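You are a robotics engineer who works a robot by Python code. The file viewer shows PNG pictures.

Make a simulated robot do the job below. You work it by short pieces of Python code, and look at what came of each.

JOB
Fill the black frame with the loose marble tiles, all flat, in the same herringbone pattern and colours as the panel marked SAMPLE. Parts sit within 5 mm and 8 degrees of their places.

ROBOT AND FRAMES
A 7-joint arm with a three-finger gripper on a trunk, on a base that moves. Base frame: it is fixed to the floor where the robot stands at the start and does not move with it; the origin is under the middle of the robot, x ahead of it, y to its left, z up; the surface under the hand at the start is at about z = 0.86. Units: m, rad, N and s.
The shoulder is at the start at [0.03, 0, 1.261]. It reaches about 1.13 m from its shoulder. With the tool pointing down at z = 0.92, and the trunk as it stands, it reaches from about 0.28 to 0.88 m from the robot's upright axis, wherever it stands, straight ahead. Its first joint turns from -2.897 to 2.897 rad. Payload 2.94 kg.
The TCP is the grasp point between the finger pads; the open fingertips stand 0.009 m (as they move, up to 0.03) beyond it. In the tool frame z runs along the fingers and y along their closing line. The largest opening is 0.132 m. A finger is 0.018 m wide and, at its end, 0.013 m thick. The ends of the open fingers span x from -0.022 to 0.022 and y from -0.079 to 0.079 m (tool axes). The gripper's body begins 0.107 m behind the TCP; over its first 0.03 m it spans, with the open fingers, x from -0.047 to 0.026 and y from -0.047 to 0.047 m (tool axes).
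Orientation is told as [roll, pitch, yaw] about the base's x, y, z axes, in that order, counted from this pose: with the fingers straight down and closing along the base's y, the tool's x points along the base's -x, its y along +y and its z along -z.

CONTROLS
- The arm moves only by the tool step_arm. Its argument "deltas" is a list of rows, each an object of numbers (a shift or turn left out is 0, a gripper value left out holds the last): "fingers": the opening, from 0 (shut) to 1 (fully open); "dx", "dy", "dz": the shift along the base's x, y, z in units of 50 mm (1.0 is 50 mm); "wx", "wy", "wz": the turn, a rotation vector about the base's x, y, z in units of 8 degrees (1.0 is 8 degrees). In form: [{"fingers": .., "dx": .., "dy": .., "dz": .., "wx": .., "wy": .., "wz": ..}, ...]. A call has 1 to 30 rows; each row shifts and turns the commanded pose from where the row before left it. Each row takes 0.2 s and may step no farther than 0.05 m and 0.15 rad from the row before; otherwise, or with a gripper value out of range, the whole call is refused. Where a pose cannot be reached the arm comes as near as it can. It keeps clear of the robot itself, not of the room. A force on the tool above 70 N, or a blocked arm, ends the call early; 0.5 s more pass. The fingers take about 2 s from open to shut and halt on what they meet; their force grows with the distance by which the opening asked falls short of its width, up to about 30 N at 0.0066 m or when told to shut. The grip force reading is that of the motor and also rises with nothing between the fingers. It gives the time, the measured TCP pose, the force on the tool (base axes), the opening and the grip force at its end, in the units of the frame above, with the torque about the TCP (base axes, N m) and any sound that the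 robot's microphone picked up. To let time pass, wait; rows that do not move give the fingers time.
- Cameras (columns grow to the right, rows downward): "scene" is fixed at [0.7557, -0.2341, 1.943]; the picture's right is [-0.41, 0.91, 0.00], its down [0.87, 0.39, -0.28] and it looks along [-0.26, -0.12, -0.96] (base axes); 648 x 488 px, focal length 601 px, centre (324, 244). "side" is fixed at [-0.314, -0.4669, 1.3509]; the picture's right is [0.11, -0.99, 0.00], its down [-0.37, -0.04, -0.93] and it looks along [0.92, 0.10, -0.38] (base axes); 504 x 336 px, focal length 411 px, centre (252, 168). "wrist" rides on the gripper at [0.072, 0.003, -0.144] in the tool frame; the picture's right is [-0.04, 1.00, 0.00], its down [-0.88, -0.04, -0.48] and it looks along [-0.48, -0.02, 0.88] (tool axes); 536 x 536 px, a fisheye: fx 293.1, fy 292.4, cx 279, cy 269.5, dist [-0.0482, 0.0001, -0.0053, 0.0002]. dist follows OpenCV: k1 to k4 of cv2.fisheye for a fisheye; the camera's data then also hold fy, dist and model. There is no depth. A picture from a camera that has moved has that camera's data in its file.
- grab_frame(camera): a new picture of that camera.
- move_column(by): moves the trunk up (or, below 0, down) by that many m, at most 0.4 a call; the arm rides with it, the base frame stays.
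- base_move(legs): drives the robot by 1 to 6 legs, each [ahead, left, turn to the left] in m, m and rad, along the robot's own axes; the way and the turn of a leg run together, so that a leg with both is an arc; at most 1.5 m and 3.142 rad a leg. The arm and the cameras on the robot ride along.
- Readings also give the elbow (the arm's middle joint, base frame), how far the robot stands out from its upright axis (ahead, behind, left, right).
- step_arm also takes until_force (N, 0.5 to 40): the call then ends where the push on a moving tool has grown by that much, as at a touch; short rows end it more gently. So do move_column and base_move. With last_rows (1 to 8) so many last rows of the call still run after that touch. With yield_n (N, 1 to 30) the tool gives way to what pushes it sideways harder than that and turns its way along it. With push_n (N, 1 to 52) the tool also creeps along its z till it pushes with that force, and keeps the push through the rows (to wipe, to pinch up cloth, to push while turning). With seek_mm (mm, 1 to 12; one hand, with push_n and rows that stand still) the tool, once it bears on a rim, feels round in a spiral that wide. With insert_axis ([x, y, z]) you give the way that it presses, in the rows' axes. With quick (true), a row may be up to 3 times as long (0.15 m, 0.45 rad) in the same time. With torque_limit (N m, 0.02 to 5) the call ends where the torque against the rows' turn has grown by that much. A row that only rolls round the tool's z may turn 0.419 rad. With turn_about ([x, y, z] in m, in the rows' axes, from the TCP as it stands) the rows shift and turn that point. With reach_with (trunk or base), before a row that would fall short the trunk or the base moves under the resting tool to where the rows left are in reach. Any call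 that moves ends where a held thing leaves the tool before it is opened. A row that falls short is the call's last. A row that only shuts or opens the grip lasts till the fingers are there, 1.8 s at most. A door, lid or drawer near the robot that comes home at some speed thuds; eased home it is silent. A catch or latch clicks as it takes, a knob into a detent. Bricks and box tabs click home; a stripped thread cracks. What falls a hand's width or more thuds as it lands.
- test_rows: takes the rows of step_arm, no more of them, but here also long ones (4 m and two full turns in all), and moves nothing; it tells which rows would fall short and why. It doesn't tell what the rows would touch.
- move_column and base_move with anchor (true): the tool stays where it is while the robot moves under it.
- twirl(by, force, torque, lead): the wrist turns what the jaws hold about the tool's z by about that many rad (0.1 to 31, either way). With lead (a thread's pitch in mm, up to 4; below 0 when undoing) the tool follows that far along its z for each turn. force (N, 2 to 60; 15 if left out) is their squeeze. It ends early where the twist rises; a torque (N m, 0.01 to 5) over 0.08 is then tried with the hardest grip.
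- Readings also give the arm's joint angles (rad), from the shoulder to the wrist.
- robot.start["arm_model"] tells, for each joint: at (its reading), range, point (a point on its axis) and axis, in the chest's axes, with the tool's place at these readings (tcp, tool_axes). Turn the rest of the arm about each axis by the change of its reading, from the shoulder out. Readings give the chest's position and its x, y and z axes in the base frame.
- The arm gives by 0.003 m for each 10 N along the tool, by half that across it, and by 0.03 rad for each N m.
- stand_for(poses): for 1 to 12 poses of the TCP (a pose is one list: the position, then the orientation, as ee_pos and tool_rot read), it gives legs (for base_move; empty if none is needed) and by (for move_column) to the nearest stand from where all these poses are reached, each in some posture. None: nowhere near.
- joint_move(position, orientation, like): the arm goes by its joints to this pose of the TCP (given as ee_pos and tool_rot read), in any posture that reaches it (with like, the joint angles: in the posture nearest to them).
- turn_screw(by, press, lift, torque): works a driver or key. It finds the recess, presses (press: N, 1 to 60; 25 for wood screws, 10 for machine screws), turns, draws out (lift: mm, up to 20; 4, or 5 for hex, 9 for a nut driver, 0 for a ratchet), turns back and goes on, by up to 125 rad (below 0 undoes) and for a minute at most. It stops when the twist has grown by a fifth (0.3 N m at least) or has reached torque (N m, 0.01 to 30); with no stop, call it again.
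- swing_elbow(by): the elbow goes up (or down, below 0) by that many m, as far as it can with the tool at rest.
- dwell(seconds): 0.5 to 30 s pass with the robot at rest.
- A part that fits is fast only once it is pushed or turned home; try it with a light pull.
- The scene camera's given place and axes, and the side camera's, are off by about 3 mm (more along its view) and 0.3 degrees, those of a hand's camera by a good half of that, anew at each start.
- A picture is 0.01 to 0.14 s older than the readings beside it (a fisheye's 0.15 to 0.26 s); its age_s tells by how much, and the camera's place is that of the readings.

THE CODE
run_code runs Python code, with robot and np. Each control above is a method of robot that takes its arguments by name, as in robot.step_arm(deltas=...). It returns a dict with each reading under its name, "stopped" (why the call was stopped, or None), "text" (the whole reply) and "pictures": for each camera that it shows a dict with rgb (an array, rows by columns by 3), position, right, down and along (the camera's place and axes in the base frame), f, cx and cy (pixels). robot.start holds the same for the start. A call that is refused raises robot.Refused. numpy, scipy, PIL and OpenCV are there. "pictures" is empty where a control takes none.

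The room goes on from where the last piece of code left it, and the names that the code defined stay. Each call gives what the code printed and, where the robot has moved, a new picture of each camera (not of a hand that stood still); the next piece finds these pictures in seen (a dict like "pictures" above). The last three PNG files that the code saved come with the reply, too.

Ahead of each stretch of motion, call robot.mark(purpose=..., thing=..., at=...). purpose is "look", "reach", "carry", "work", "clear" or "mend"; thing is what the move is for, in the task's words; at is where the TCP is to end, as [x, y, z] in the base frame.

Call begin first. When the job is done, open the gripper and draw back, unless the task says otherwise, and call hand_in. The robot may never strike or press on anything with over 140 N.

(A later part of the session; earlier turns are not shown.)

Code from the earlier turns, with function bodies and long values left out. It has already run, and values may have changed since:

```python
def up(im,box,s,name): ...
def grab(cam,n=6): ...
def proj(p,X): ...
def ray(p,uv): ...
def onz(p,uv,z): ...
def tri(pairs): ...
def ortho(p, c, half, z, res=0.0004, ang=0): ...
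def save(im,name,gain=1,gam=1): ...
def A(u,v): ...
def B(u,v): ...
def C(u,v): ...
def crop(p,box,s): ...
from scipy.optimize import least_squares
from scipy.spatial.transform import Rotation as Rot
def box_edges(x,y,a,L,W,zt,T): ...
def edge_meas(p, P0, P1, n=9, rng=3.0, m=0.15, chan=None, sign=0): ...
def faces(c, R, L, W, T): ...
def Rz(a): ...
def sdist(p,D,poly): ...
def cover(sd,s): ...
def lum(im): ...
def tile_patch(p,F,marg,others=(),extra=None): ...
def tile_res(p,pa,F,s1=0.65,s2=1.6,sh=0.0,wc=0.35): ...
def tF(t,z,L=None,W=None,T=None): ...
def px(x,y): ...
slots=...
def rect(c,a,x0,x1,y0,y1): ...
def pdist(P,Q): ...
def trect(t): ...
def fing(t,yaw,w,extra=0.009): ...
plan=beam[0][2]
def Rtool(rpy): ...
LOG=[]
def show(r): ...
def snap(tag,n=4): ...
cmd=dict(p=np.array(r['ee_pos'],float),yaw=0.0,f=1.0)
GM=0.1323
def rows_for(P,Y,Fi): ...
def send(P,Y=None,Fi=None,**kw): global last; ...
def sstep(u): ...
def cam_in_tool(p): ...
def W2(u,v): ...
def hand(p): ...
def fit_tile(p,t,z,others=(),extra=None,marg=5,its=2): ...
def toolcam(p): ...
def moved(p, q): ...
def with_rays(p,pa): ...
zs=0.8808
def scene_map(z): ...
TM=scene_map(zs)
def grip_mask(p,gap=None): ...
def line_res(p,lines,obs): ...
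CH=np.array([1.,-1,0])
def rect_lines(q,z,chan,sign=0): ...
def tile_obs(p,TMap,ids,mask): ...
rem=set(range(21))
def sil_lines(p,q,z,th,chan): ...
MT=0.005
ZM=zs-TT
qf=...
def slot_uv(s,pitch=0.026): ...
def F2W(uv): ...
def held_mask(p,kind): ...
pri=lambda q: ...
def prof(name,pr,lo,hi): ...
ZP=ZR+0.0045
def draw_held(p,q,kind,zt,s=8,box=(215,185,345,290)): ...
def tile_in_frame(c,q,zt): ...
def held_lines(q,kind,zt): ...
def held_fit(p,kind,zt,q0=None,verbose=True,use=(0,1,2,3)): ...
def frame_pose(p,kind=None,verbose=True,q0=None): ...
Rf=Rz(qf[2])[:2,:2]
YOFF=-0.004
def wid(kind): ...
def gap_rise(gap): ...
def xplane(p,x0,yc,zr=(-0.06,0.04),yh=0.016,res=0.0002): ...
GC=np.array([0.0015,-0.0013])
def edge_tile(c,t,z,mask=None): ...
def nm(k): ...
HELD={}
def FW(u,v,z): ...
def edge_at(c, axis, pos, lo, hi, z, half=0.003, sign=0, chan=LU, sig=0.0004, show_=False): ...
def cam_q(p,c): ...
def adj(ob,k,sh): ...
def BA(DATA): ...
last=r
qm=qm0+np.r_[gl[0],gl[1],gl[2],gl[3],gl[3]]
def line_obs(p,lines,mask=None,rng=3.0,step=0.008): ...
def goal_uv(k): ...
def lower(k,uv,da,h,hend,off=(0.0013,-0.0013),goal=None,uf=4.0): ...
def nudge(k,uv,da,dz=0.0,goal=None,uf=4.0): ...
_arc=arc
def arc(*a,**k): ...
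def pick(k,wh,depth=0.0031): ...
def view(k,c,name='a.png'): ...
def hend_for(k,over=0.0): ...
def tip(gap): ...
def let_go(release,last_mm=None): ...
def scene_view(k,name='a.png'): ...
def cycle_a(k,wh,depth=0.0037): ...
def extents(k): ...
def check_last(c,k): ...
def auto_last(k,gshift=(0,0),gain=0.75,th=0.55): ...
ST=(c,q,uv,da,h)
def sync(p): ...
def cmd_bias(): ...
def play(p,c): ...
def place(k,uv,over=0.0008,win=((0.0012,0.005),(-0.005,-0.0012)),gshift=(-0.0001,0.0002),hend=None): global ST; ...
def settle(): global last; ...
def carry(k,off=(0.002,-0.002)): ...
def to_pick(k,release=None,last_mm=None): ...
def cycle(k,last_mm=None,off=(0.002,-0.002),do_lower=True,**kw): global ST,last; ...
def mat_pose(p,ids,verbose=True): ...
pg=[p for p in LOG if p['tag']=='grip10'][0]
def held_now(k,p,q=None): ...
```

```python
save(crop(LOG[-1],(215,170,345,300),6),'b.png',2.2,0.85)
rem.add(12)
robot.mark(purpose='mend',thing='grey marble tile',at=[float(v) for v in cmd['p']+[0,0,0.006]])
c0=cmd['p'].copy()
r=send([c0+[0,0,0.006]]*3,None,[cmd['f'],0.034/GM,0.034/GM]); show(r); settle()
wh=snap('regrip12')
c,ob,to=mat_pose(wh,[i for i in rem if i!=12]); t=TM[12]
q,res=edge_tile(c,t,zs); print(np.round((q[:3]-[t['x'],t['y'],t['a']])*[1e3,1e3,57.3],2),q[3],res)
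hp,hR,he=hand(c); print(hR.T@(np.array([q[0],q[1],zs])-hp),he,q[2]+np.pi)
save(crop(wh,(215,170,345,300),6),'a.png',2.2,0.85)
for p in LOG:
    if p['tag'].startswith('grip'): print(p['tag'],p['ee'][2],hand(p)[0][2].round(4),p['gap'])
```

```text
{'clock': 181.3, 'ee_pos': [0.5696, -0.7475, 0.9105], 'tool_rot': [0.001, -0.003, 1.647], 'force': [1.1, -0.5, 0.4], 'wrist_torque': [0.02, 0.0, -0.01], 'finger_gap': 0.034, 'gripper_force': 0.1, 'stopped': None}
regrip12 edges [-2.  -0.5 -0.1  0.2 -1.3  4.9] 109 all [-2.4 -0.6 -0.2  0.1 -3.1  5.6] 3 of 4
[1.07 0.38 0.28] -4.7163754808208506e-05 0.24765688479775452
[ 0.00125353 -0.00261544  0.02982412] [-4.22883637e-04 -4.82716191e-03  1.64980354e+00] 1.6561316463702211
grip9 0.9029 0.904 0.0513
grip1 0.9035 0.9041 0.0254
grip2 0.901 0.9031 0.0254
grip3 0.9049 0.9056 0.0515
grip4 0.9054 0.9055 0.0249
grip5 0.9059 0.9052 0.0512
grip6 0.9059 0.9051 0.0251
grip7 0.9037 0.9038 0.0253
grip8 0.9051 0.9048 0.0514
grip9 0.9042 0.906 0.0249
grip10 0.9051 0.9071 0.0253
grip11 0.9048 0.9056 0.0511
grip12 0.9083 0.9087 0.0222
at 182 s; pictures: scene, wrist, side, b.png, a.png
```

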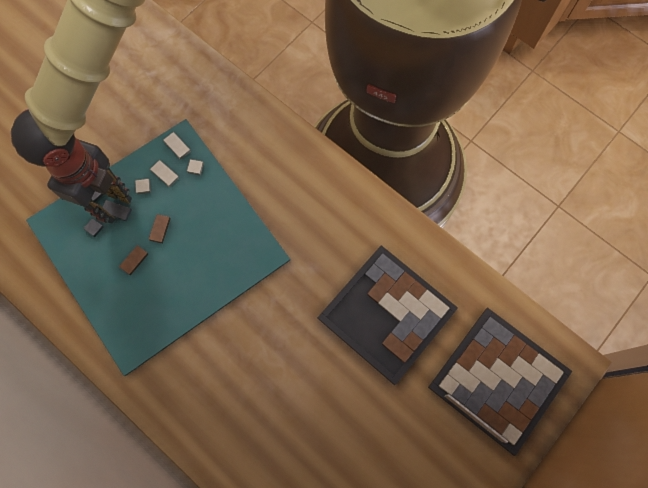

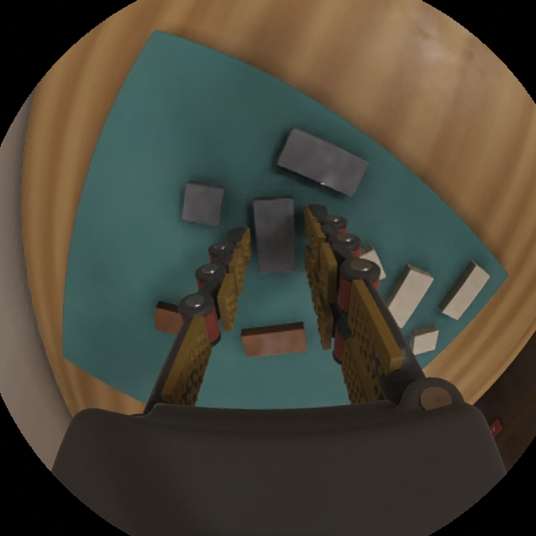

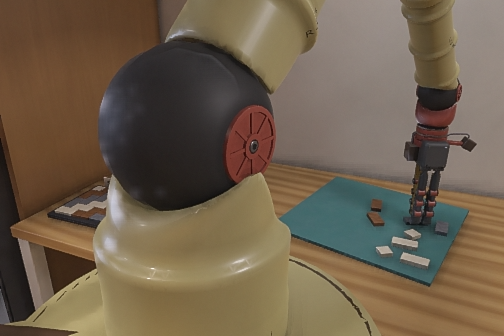

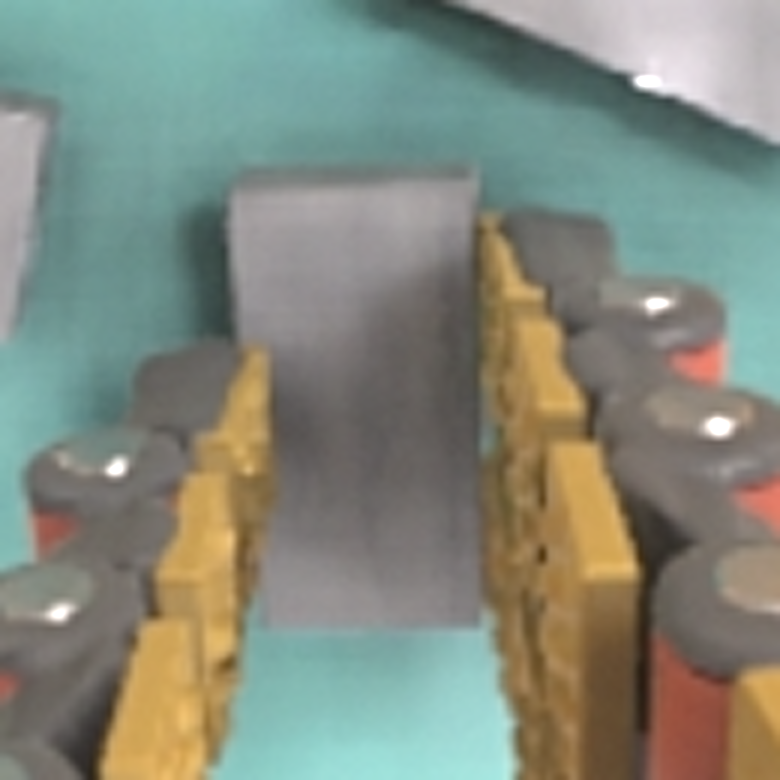

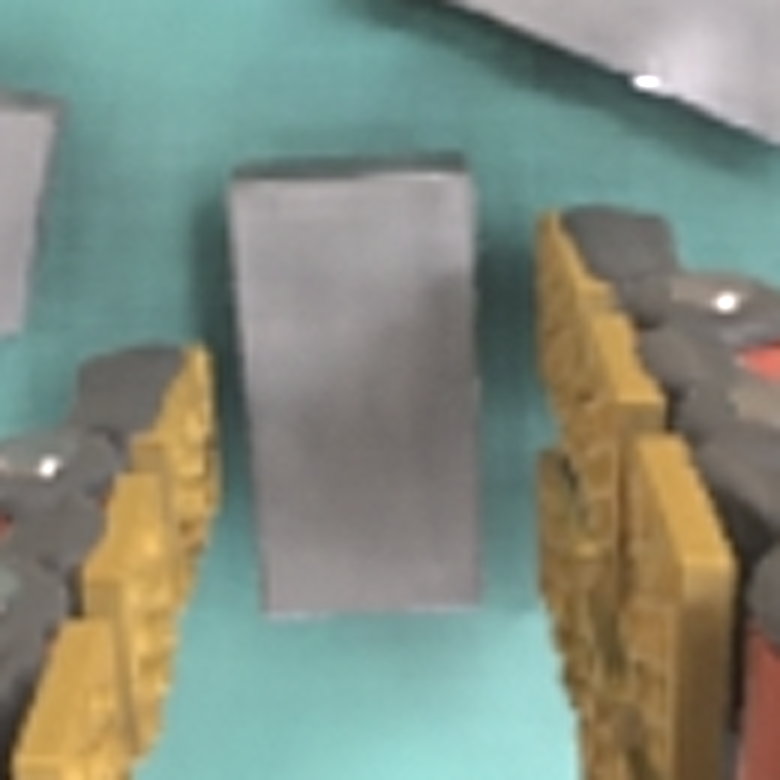

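```python
TM[12].update(x=q[0]-0.0002,y=q[1]-0.0004,a=(q[2]+t['a'])/2)
DEPTH=0.0049
def pick(k,wh,depth=None):
    depth=DEPTH
    i,yw,_=plan[k]; t=TM[i]; kind=slots[k][1]; W_=wid(kind)
    c,ob,to=mat_pose(wh,list(rem)); hp,hR,he=hand(c)
    q,res=edge_tile(c,t,zs); dq=q[:3]-[t['x'],t['y'],t['a']]
    print('tile check',np.round(dq*[1e3,1e3,57.3],2),round(q[3]*1e3,2),round(res,2))
    assert np.abs(dq[:2]).max()<0.0018 and abs(dq[2])<0.07
    yw=yw+dq[2]*0.5; zg=tip(W_)-depth
    tg=np.array([t['x']+dq[0]/2,t['y']+dq[1]/2,zs])-Rot.from_euler('z',yw-he[2]).as_matrix()@hR@np.r_[GC,zg]
    d=tg-hp; dy=yw-he[2]; c0=cmd['p'].copy(); print('move',np.round(d*1e3,1),round(dy*57.3,2))
    assert np.abs(d[:2]).max()<0.006 and -0.03<d[2]<-0.004
    fr=[(.6,.35),(1,.8),(1,1),(1,1),(1,1),(1,1)]
    g_=(W_-0.0026)/GM
    r=send([c0+d*[a,a,b] for a,b in fr],[cmd['yaw']+dy*a for a,b in fr],[cmd['f']]*4+[g_]*2); show(r)
    wg=snap(f'grip{k}'); rem.discard(i)
    c,ob,to=mat_pose(wg,list(rem)); hp2,hR2,_=hand(c)
    zt=(hR2.T@(np.array([t['x'],t['y'],zs])-hp2))[2]
    print('zt',round(zt*1e3,2),'aimed',round(zg*1e3,2))
    HELD[k]=dict(zt=0.65*zt+0.35*zg)
    assert abs(r['finger_gap']-W_)<0.002 and r['gripper_force']>4 and tip(W_)-zt>0.0025
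    return wg
def second_half(k,wh,off=(0.002,-0.002),do_lower=True,**kw):
    global ST
    wg=pick(k,wh)
    qg,_=held_fit(wg,slots[k][1],HELD[k]['zt']); HELD[k]['gx']=float(np.clip(qg[0],-0.001,0.004))
    wf=carry(k,off); c,q,uv,da,h=held_now(k,wf); e=play(wf,c)
    ST=(c,q,uv,da,h); view(k,c,'b.png')
    if do_lower: place(k,uv+[0.0003,-0.0002]+0.4*e,**kw)
def cycle(k,last_mm=None,**kw):
    wh=to_pick(k,release=wid(slots[k-1][1]),last_mm=last_mm)
    sc=grab('scene',6); view(k-1,sc,'a.png'); fu,rv=check_last(sc,k-1)
    assert (fu<1.8 or slots[k-1][2]<0.8) and (rv>-1.8 or slots[k-1][3]>4.2)
    second_half(k,wh,**kw)
second_half(12,wh,over=0.0007,gshift=(-0.0003,0.0001),win=((0.0015,0.005),(-0.005,-0.0015)))
```

```text
regrip12 edges [-2.  -0.5 -0.1  0.2 -1.3  4.9] 109 all [-2.7 -0.4 -0.  -1.5 -4.6  5.6] 4 of 5
tile check [-0.08  0.66  0.15] -0.02 0.25
move [ 1.3  0.1 -7.4] 0.16
{'clock': 184.1, 'ee_pos': [0.57, -0.7464, 0.9046], 'tool_rot': [-0.001, 0.003, 1.655], 'force': [1.5, 0.0, 0.6], 'wrist_torque': [0.0, 0.0, 0.02], 'finger_gap': 0.0257, 'gripper_force': 11.6, 'stopped': None}
grip12 edges [-1.6  0.8 -1.1  0.1 -1.3  5.3] 109 all [-1.7  0.6 -1.2  0.9 -2.   5.9] 2 of 3
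zt 23.22 aimed 22.6
held [ 1.48 -1.32  1.21 -2.9   0.41] [(20, 0.49), (20, 0.48), (15, 0.64), (17, 0.67)]
{'clock': 189.3, 'ee_pos': [0.5707, -0.1992, 0.9166], 'tool_rot': [-0.002, 0.003, -0.292], 'force': [0.2, -0.1, 0.2], 'wrist_torque': [-0.03, -0.01, -0.01], 'finger_gap': 0.0257, 'gripper_force': 11.3, 'stopped': None}
held [ 2.64 -1.21  0.79 -0.35  0.13] [(20, 0.17), (20, 0.22), (19, 0.34), (15, 0.5)]
frame [ 0.6 -3.1  1.4 -0.3 -2.7  6.1] [50, 59, 59, 16] 0.14 [ 0.5691 -0.2024  0.9175] [-0.0021 -0.0013 -0.2875]
tile at [25.82 12.41] goal [24.9 13.7] turn 0.13 height 12.98 tip over tiles 8.48
play [ 0.1 -0.8]
{'clock': 191.4, 'ee_pos': [0.5695, -0.1975, 0.9096], 'tool_rot': [-0.004, 0.002, -0.299], 'force': [0.0, -0.3, -0.9], 'wrist_torque': [0.0, -0.02, -0.01], 'finger_gap': 0.0257, 'gripper_force': 11.7, 'stopped': None}
frame [ 0.2 -4.1 -0.6 -0.5 -2.2  5.2] [49, 59, 59, 15] 0.15 [ 0.568  -0.2008  0.9105] [-0.0019 -0.0007 -0.2965]
tile at [24.3  13.73] goal [24.9 13.7] turn -0.39 height 5.98 tip over tiles 1.49
at 191 s; pictures: scene, wrist, side, b.png, c.png
```

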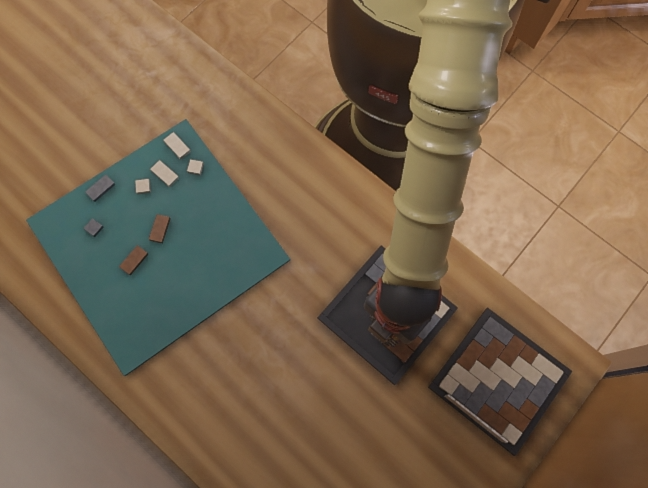

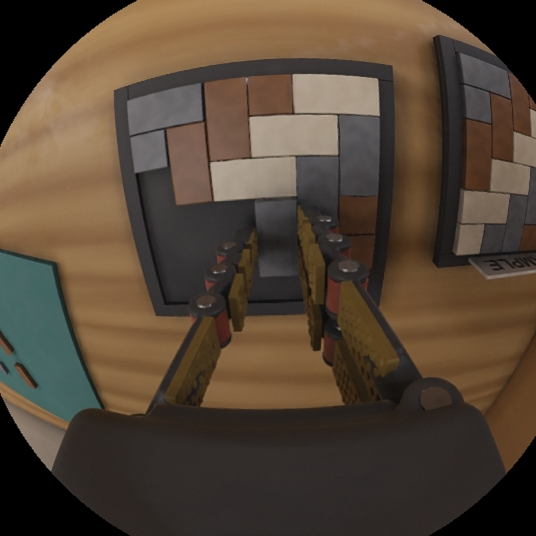

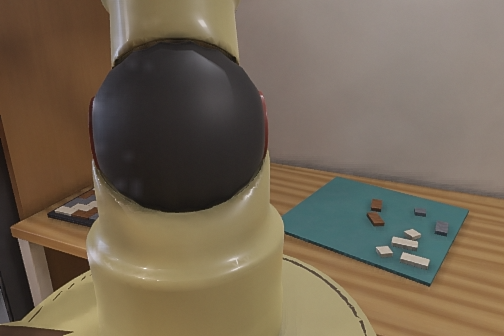

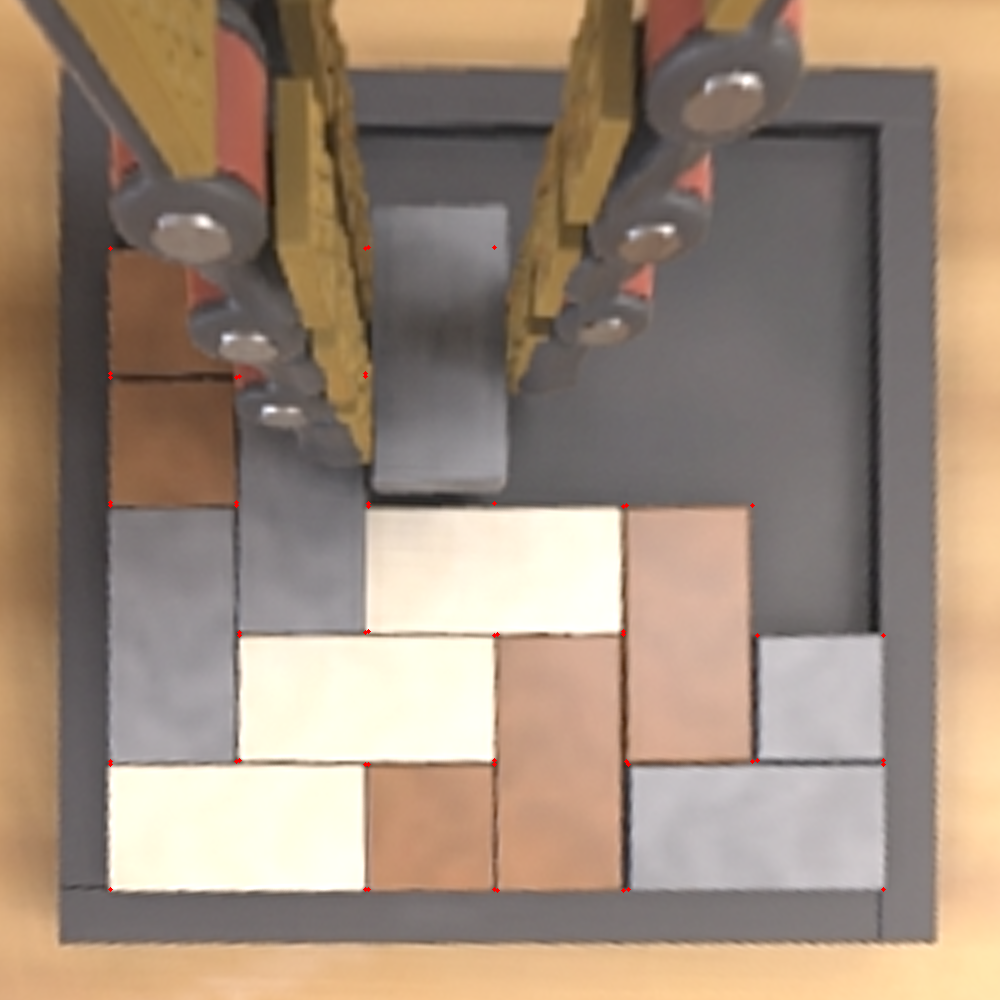

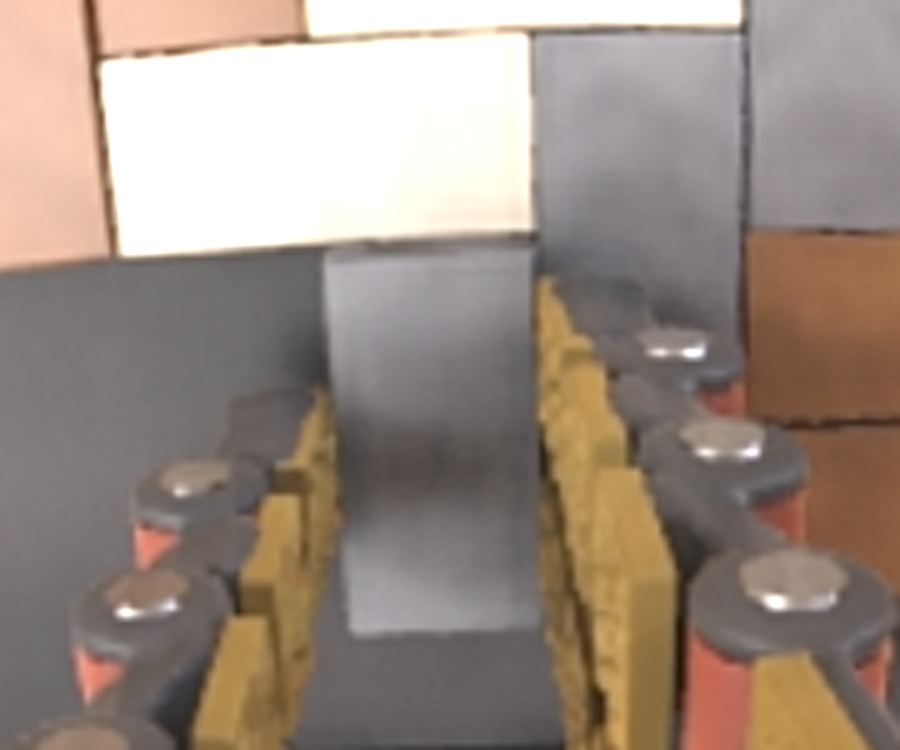

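```python
cycle(13,last_mm=(0.1,0,-0.8),over=0.0005,gshift=(-0.0002,0.0002),win=((0.0015,0.005),(-0.005,-0.0015)))
```

```text
{'clock': 196.6, 'ee_pos': [0.4683, -0.6993, 0.923], 'tool_rot': [-0.002, 0.002, -0.299], 'force': [-0.6, 0.9, 0.5], 'wrist_torque': [0.0, 0.02, 0.01], 'finger_gap': 0.06, 'gripper_force': 0.0, 'stopped': None}
laid 12 far edge off [-0.4 -0.7] right edge off [-0.4 -0.1]
hoverM13 edges [ 1.4 -2.5 -1.4 -0.6 -0.5  3.9] 73 all [ 1.1 -3.  -1.7  0.2 -2.5  4.8] 5 of 5
tile check [0.62 0.08 0.19] 0.17 0.17
move [ -2.6   0.5 -17.7] -0.17
{'clock': 199.2, 'ee_pos': [0.4665, -0.697, 0.9049], 'tool_rot': [0.0, 0.008, -0.31], 'force': [0.8, -0.4, -0.2], 'wrist_torque': [-0.04, -0.02, -0.02], 'finger_gap': 0.0512, 'gripper_force': 8.8, 'stopped': None}
grip13 edges [ 1.9 -0.8 -1.7 -0.4 -1.   3.6] 71 all [ 1.7 -1.2 -2.1  1.1 -2.6  4.1] 3 of 3
zt 23.47 aimed 22.9
held [ 0.57 -1.19 -0.1  -0.23 -0.67] [(20, 0.18), (20, 0.2), (20, 0.66), (20, 0.23)]
{'clock': 203.4, 'ee_pos': [0.5442, -0.2321, 0.9174], 'tool_rot': [0.004, 0.002, -0.3], 'force': [0.0, 0.3, -0.4], 'wrist_torque': [0.01, 0.0, 0.0], 'finger_gap': 0.0512, 'gripper_force': 8.5, 'stopped': None}
held [ 0.6  -1.2  -0.26 -0.11 -0.74] [(20, 0.25), (20, 0.22), (20, 0.33), (20, 0.15)]
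frame [-0.3 -4.3  0.5 -4.  -2.7  4.7] [52, 59, 37, 28] 0.15 [ 0.5441 -0.2349  0.9178] [ 0.0024  0.0013 -0.2959]
tile at [ 13.28 -25.8 ] goal [ 12. -25.] turn -0.1 height 13.07 tip over tiles 8.54
play [-0.3 -0.5]
{'clock': 205.5, 'ee_pos': [0.5428, -0.2298, 0.9079], 'tool_rot': [0.003, 0.003, -0.293], 'force': [0.0, -0.1, -0.4], 'wrist_torque': [-0.02, 0.01, 0.04], 'finger_gap': 0.0512, 'gripper_force': 9.1, 'stopped': None}
frame [-0.2 -4.5  0.  -1.  -2.4  5.6] [51, 59, 37, 27] 0.14 [ 0.5429 -0.2337  0.9096] [ 0.0026  0.0008 -0.2875]
tile at [ 11.76 -24.97] goal [ 12. -25.] turn 0.38 height 4.8 tip over tiles 0.27
at 206 s; pictures: scene, wrist, side, a.png, b.png, c.png
```

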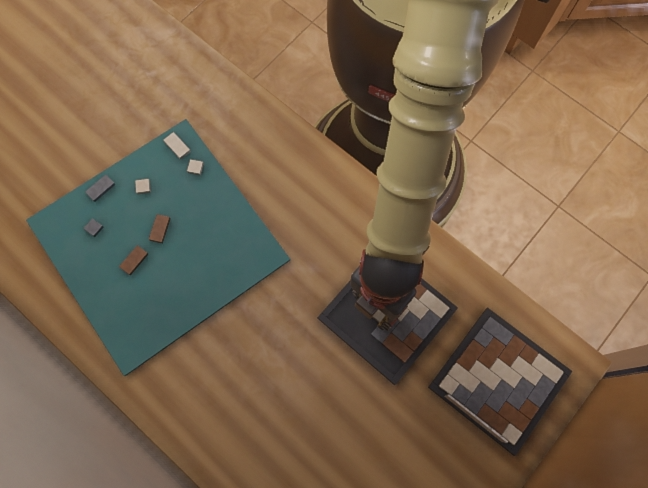

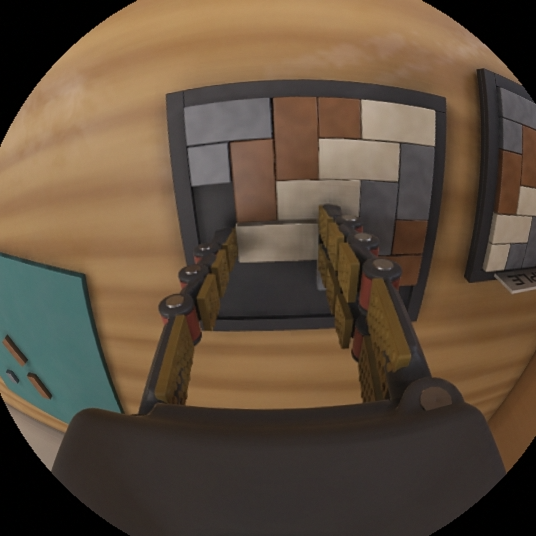

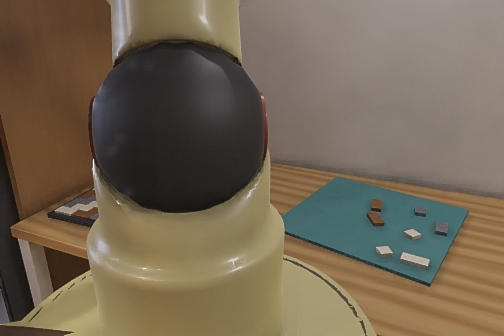

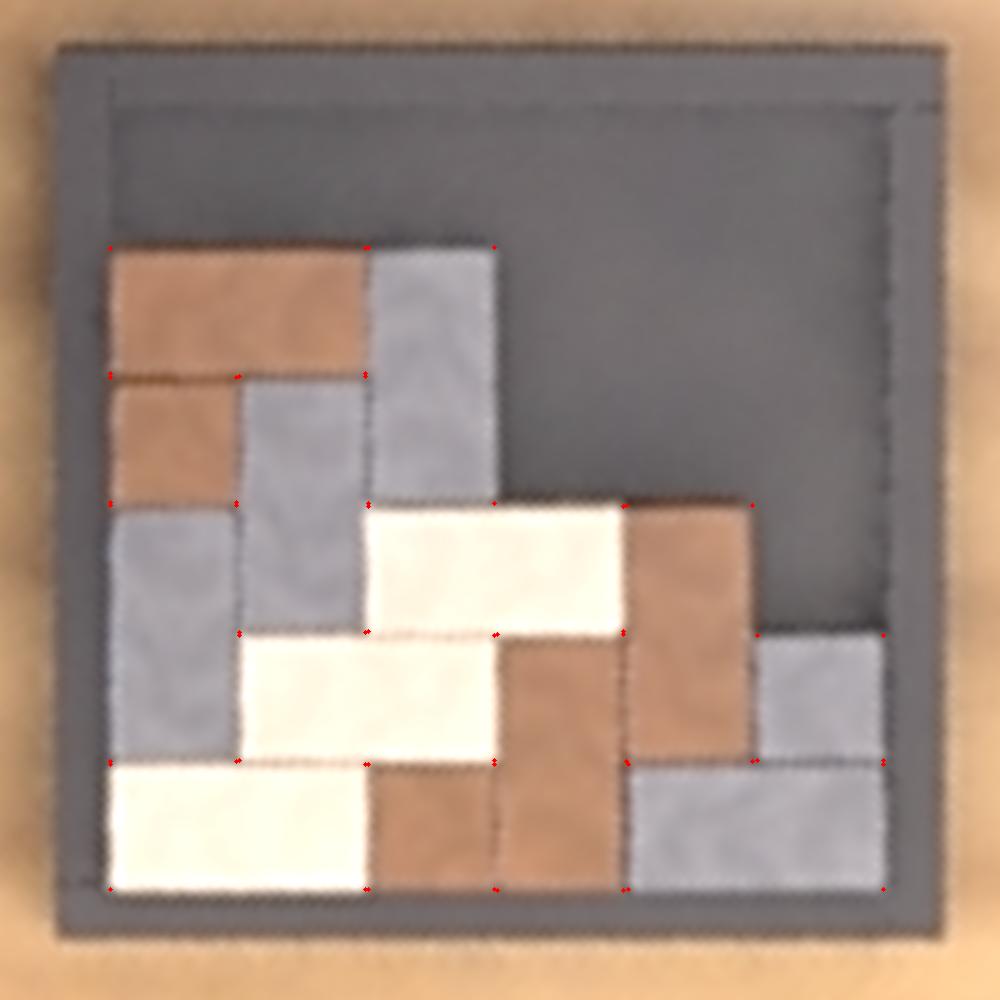

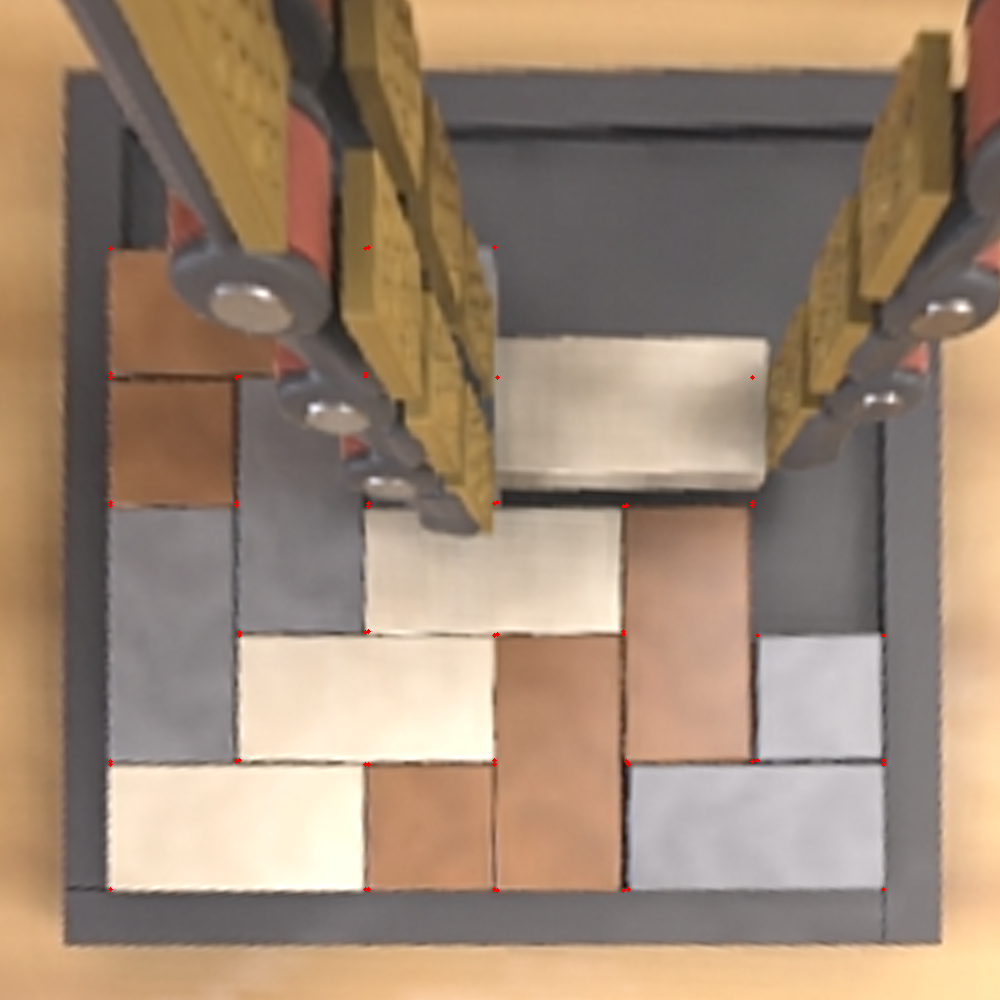

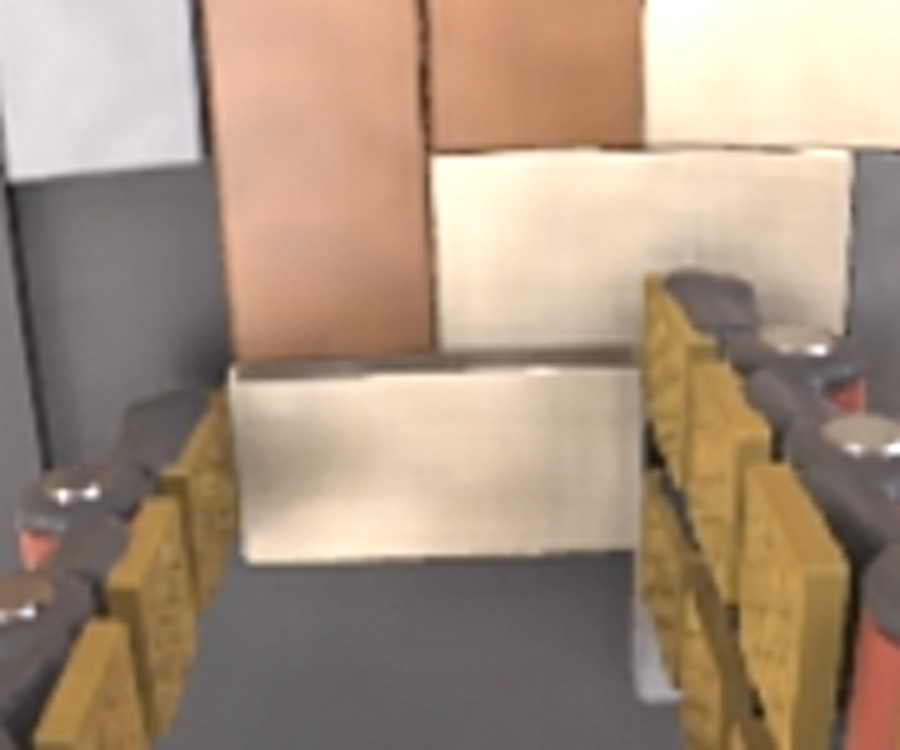

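```python
cycle(14,off=(0.002,-0.0014),over=0.0006,gshift=(-0.0002,0.0001),win=((0.0015,0.005),(-0.0016,-0.0009)))
```

```text
{'clock': 210.2, 'ee_pos': [0.6423, -0.666, 0.9238], 'tool_rot': [0.001, 0.005, -0.223], 'force': [-0.2, 0.0, 0.6], 'wrist_torque': [0.02, 0.03, 0.02], 'finger_gap': 0.034, 'gripper_force': 0.0, 'stopped': None}
laid 13 far edge off [0.5 0.2] right edge off [0.2 0.4]
hoverM14 edges [ 0.4 -1.8 -1.1  0.5 -2.   4.1] 73 all [ 0.6 -1.7 -1.2 -0.3 -1.8  2.3] 4 of 5
tile check [1.05 0.13 0.11] 0.01 0.28
move [ -0.8  -0.8 -19.1] 0.33
{'clock': 212.5, 'ee_pos': [0.6414, -0.6689, 0.9045], 'tool_rot': [0.001, 0.007, -0.213], 'force': [-0.5, 0.6, 0.1], 'wrist_torque': [0.01, 0.01, 0.04], 'finger_gap': 0.0252, 'gripper_force': 11.3, 'stopped': None}
grip14 edges [ 0.3 -2.1 -0.5 -0.  -1.8  5.1] 67 all [ 0.4 -1.9 -0.7 -0.9 -2.2  3.2] 4 of 4
zt 22.65 aimed 22.6
held [ 1.35 -0.91 -0.49 -0.47  0.26] [(20, 0.25), (20, 0.21), (18, 0.55), (18, 0.44)]
{'clock': 216.6, 'ee_pos': [0.5231, -0.2665, 0.9167], 'tool_rot': [0.0, 0.002, -0.294], 'force': [-0.3, -0.3, 0.0], 'wrist_torque': [-0.01, -0.01, 0.0], 'finger_gap': 0.0252, 'gripper_force': 11.0, 'stopped': None}
held [ 1.25 -1.02 -0.33 -0.16  0.38] [(20, 0.25), (20, 0.12), (19, 0.48), (16, 0.62)]
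frame [-0.6 -3.7  0.3 -2.6 -3.   6.5] [59, 59, 28, 18] 0.14 [ 0.523  -0.2695  0.9175] [-2.300e-03  1.000e-04 -2.894e-01]
tile at [  2.44 -65.01] goal [ -0.9 -64.1] turn 0.29 height 13.36 tip over tiles 8.48
play [-0.  -0.7]
{'clock': 219.0, 'ee_pos': [0.5196, -0.2647, 0.9079], 'tool_rot': [-0.004, 0.005, -0.301], 'force': [1.0, -1.0, -0.9], 'wrist_torque': [-0.01, -0.03, -0.01], 'finger_gap': 0.0252, 'gripper_force': 10.9, 'stopped': None}
frame [ 0.4 -4.1  0.7 -0.3 -2.2  5.1] [59, 59, 25, 17] 0.13 [ 0.5189 -0.2679  0.9096] [-0.004   0.0013 -0.2978]
tile at [ -2.   -64.68] goal [ -0.9 -64.1] turn -0.19 height 5.47 tip over tiles 0.59
at 219 s; pictures: scene, wrist, side, a.png, b.png, c.png
```

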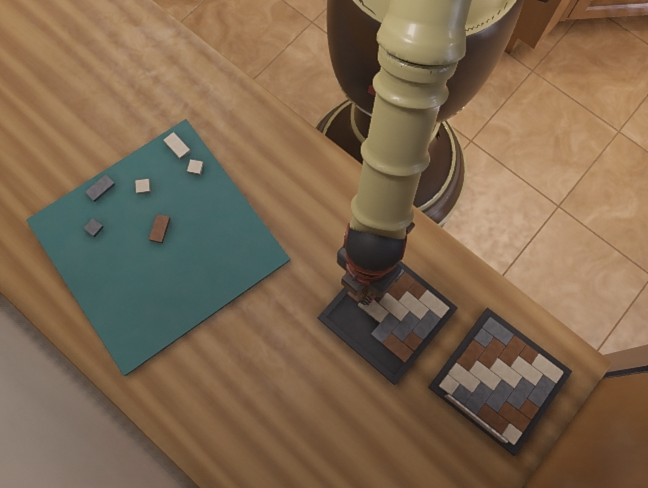

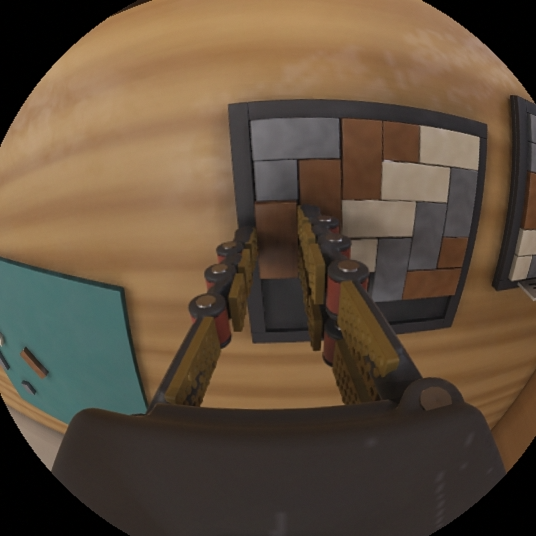

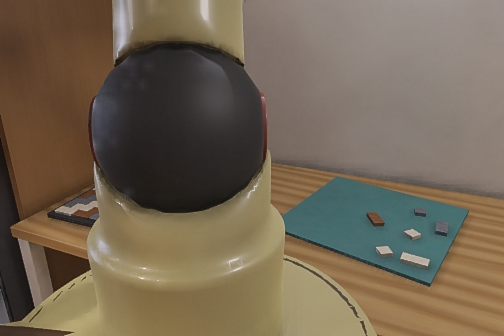

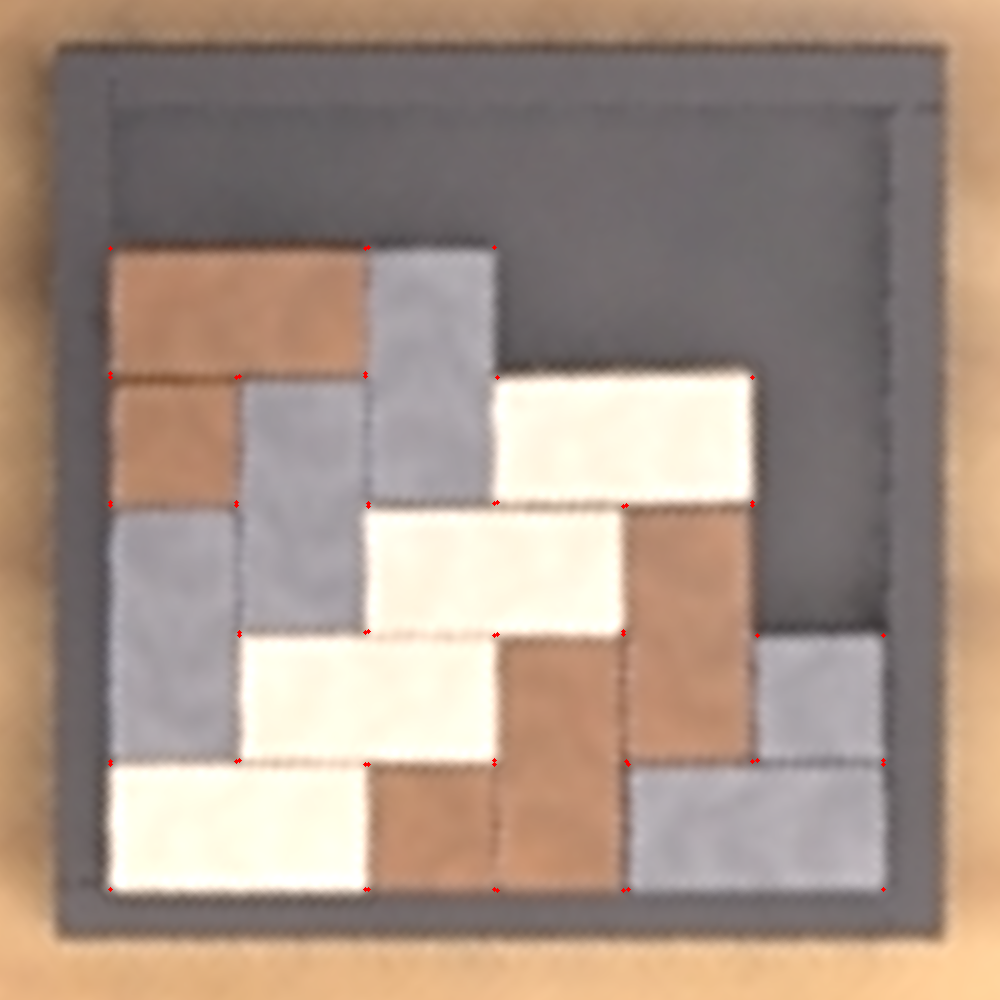

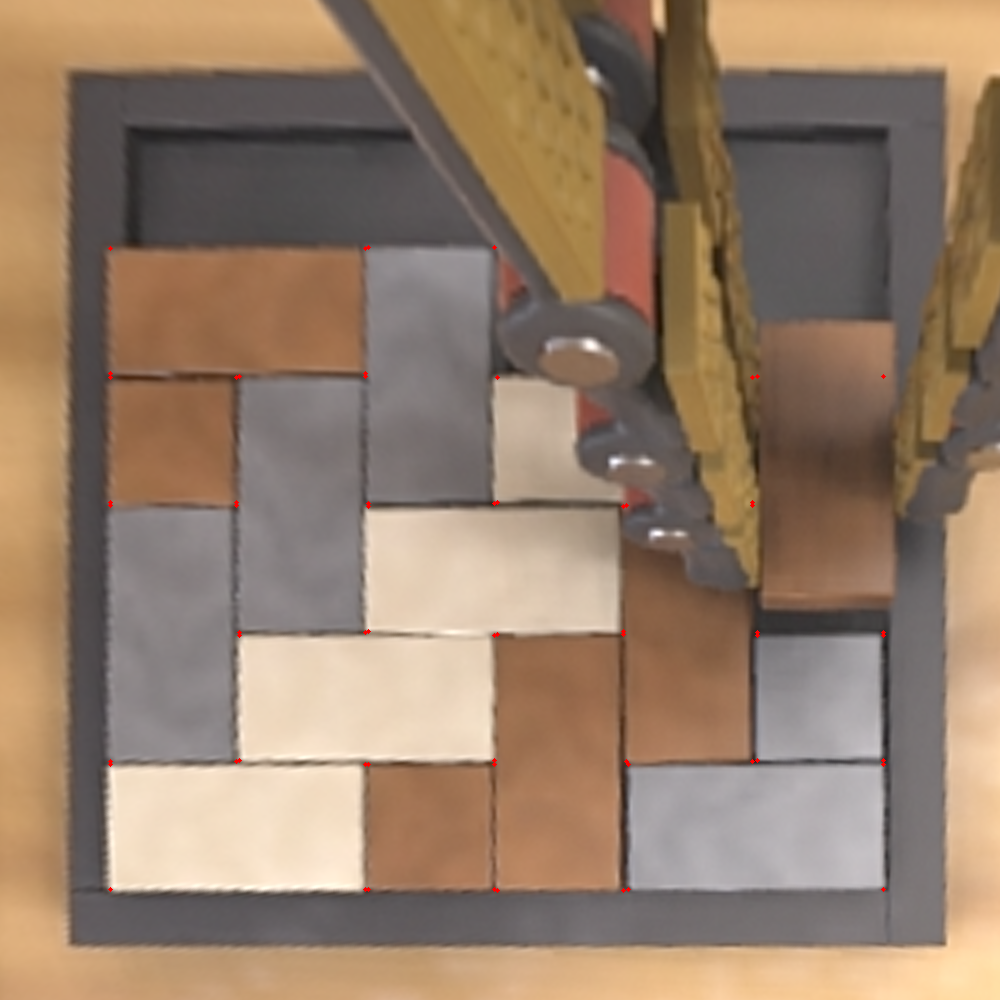

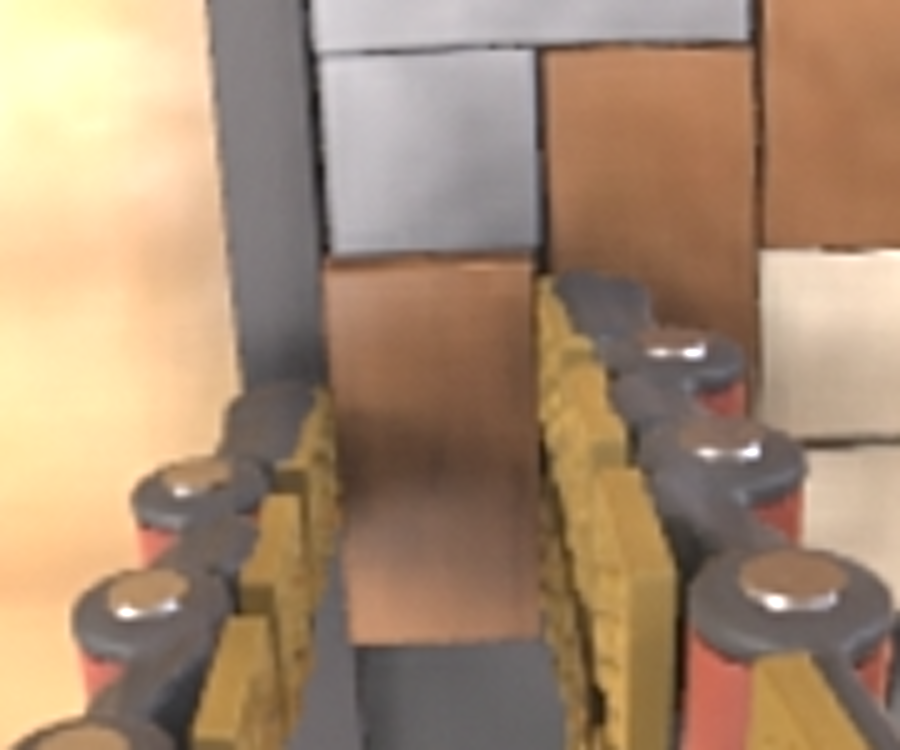

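```python
cycle(15,last_mm=(0.4,0.4,0),off=(0.001,-0.002),over=0.0006,gshift=(-0.0002,-0.0003),win=((0.0005,0.0012),(-0.005,-0.0012)))
```

```text
{'clock': 223.6, 'ee_pos': [0.433, -0.6492, 0.9232], 'tool_rot': [0.0, 0.004, 0.231], 'force': [0.4, 0.3, -0.1], 'wrist_torque': [0.0, -0.03, 0.01], 'finger_gap': 0.034, 'gripper_force': 0.1, 'stopped': None}
laid 14 far edge off [-1.5 -1.6] right edge off [0.5 0.7]
hoverM15 edges [ 1.4 -0.3 -0.2 -1.  -2.3  4.5] 100 all [ 0.9 -0.7 -1.1  0.4 -7.1  4.8] 3 of 3
tile check [ 0.75  0.08 -0.38] 0.16 0.18
move [ -3.   -1.  -18.1] -0.02
{'clock': 226.9, 'ee_pos': [0.4284, -0.6504, 0.9053], 'tool_rot': [0.004, 0.005, 0.231], 'force': [-0.3, 0.0, 1.2], 'wrist_torque': [-0.02, -0.02, -0.03], 'finger_gap': 0.0249, 'gripper_force': 10.4, 'stopped': None}
grip15 edges [ 2.6 -1.3  0.4  0.7 -1.2  4.7] 97 all [ 2.4 -1.6 -0.2  1.7 -3.8  4.8] 2 of 2
zt 22.74 aimed 22.6
held [ 1.66 -1.1   0.08 -0.06 -0.37] [(20, 0.21), (20, 0.21), (19, 0.46), (20, 0.07)]
{'clock': 231.1, 'ee_pos': [0.6213, -0.1609, 0.9175], 'tool_rot': [0.002, 0.004, -0.296], 'force': [0.2, -0.2, -0.6], 'wrist_torque': [0.01, -0.01, 0.01], 'finger_gap': 0.0249, 'gripper_force': 11.8, 'stopped': None}
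held [ 1.69 -1.2   0.27 -0.07 -0.24] [(20, 0.32), (20, 0.19), (20, 0.47), (20, 0.3)]
frame [-0.7 -3.7 -0.3  0.2 -0.8  3.8] [35, 41, 52, 32] 0.22 [ 0.6206 -0.1646  0.9175] [ 0.0032  0.002  -0.292 ]
tile at [65.1  63.62] goal [64.  65.3] turn -0.04 height 13.34 tip over tiles 8.53
play [ 0.2 -0.2]
{'clock': 233.3, 'ee_pos': [0.6204, -0.16, 0.9102], 'tool_rot': [0.002, 0.004, -0.296], 'force': [-0.5, 0.3, -1.0], 'wrist_torque': [0.0, -0.03, -0.04], 'finger_gap': 0.0249, 'gripper_force': 11.4, 'stopped': None}
frame [-1.3 -5.2 -0.2  0.7 -0.7  4.6] [32, 38, 50, 40] 0.25 [ 0.6185 -0.1634  0.9097] [ 0.0043  0.0014 -0.2922]
tile at [62.74 64.16] goal [64.  65.3] turn -0.05 height 5.47 tip over tiles 0.66
at 233 s; pictures: scene, wrist, side, a.png, b.png, c.png
```

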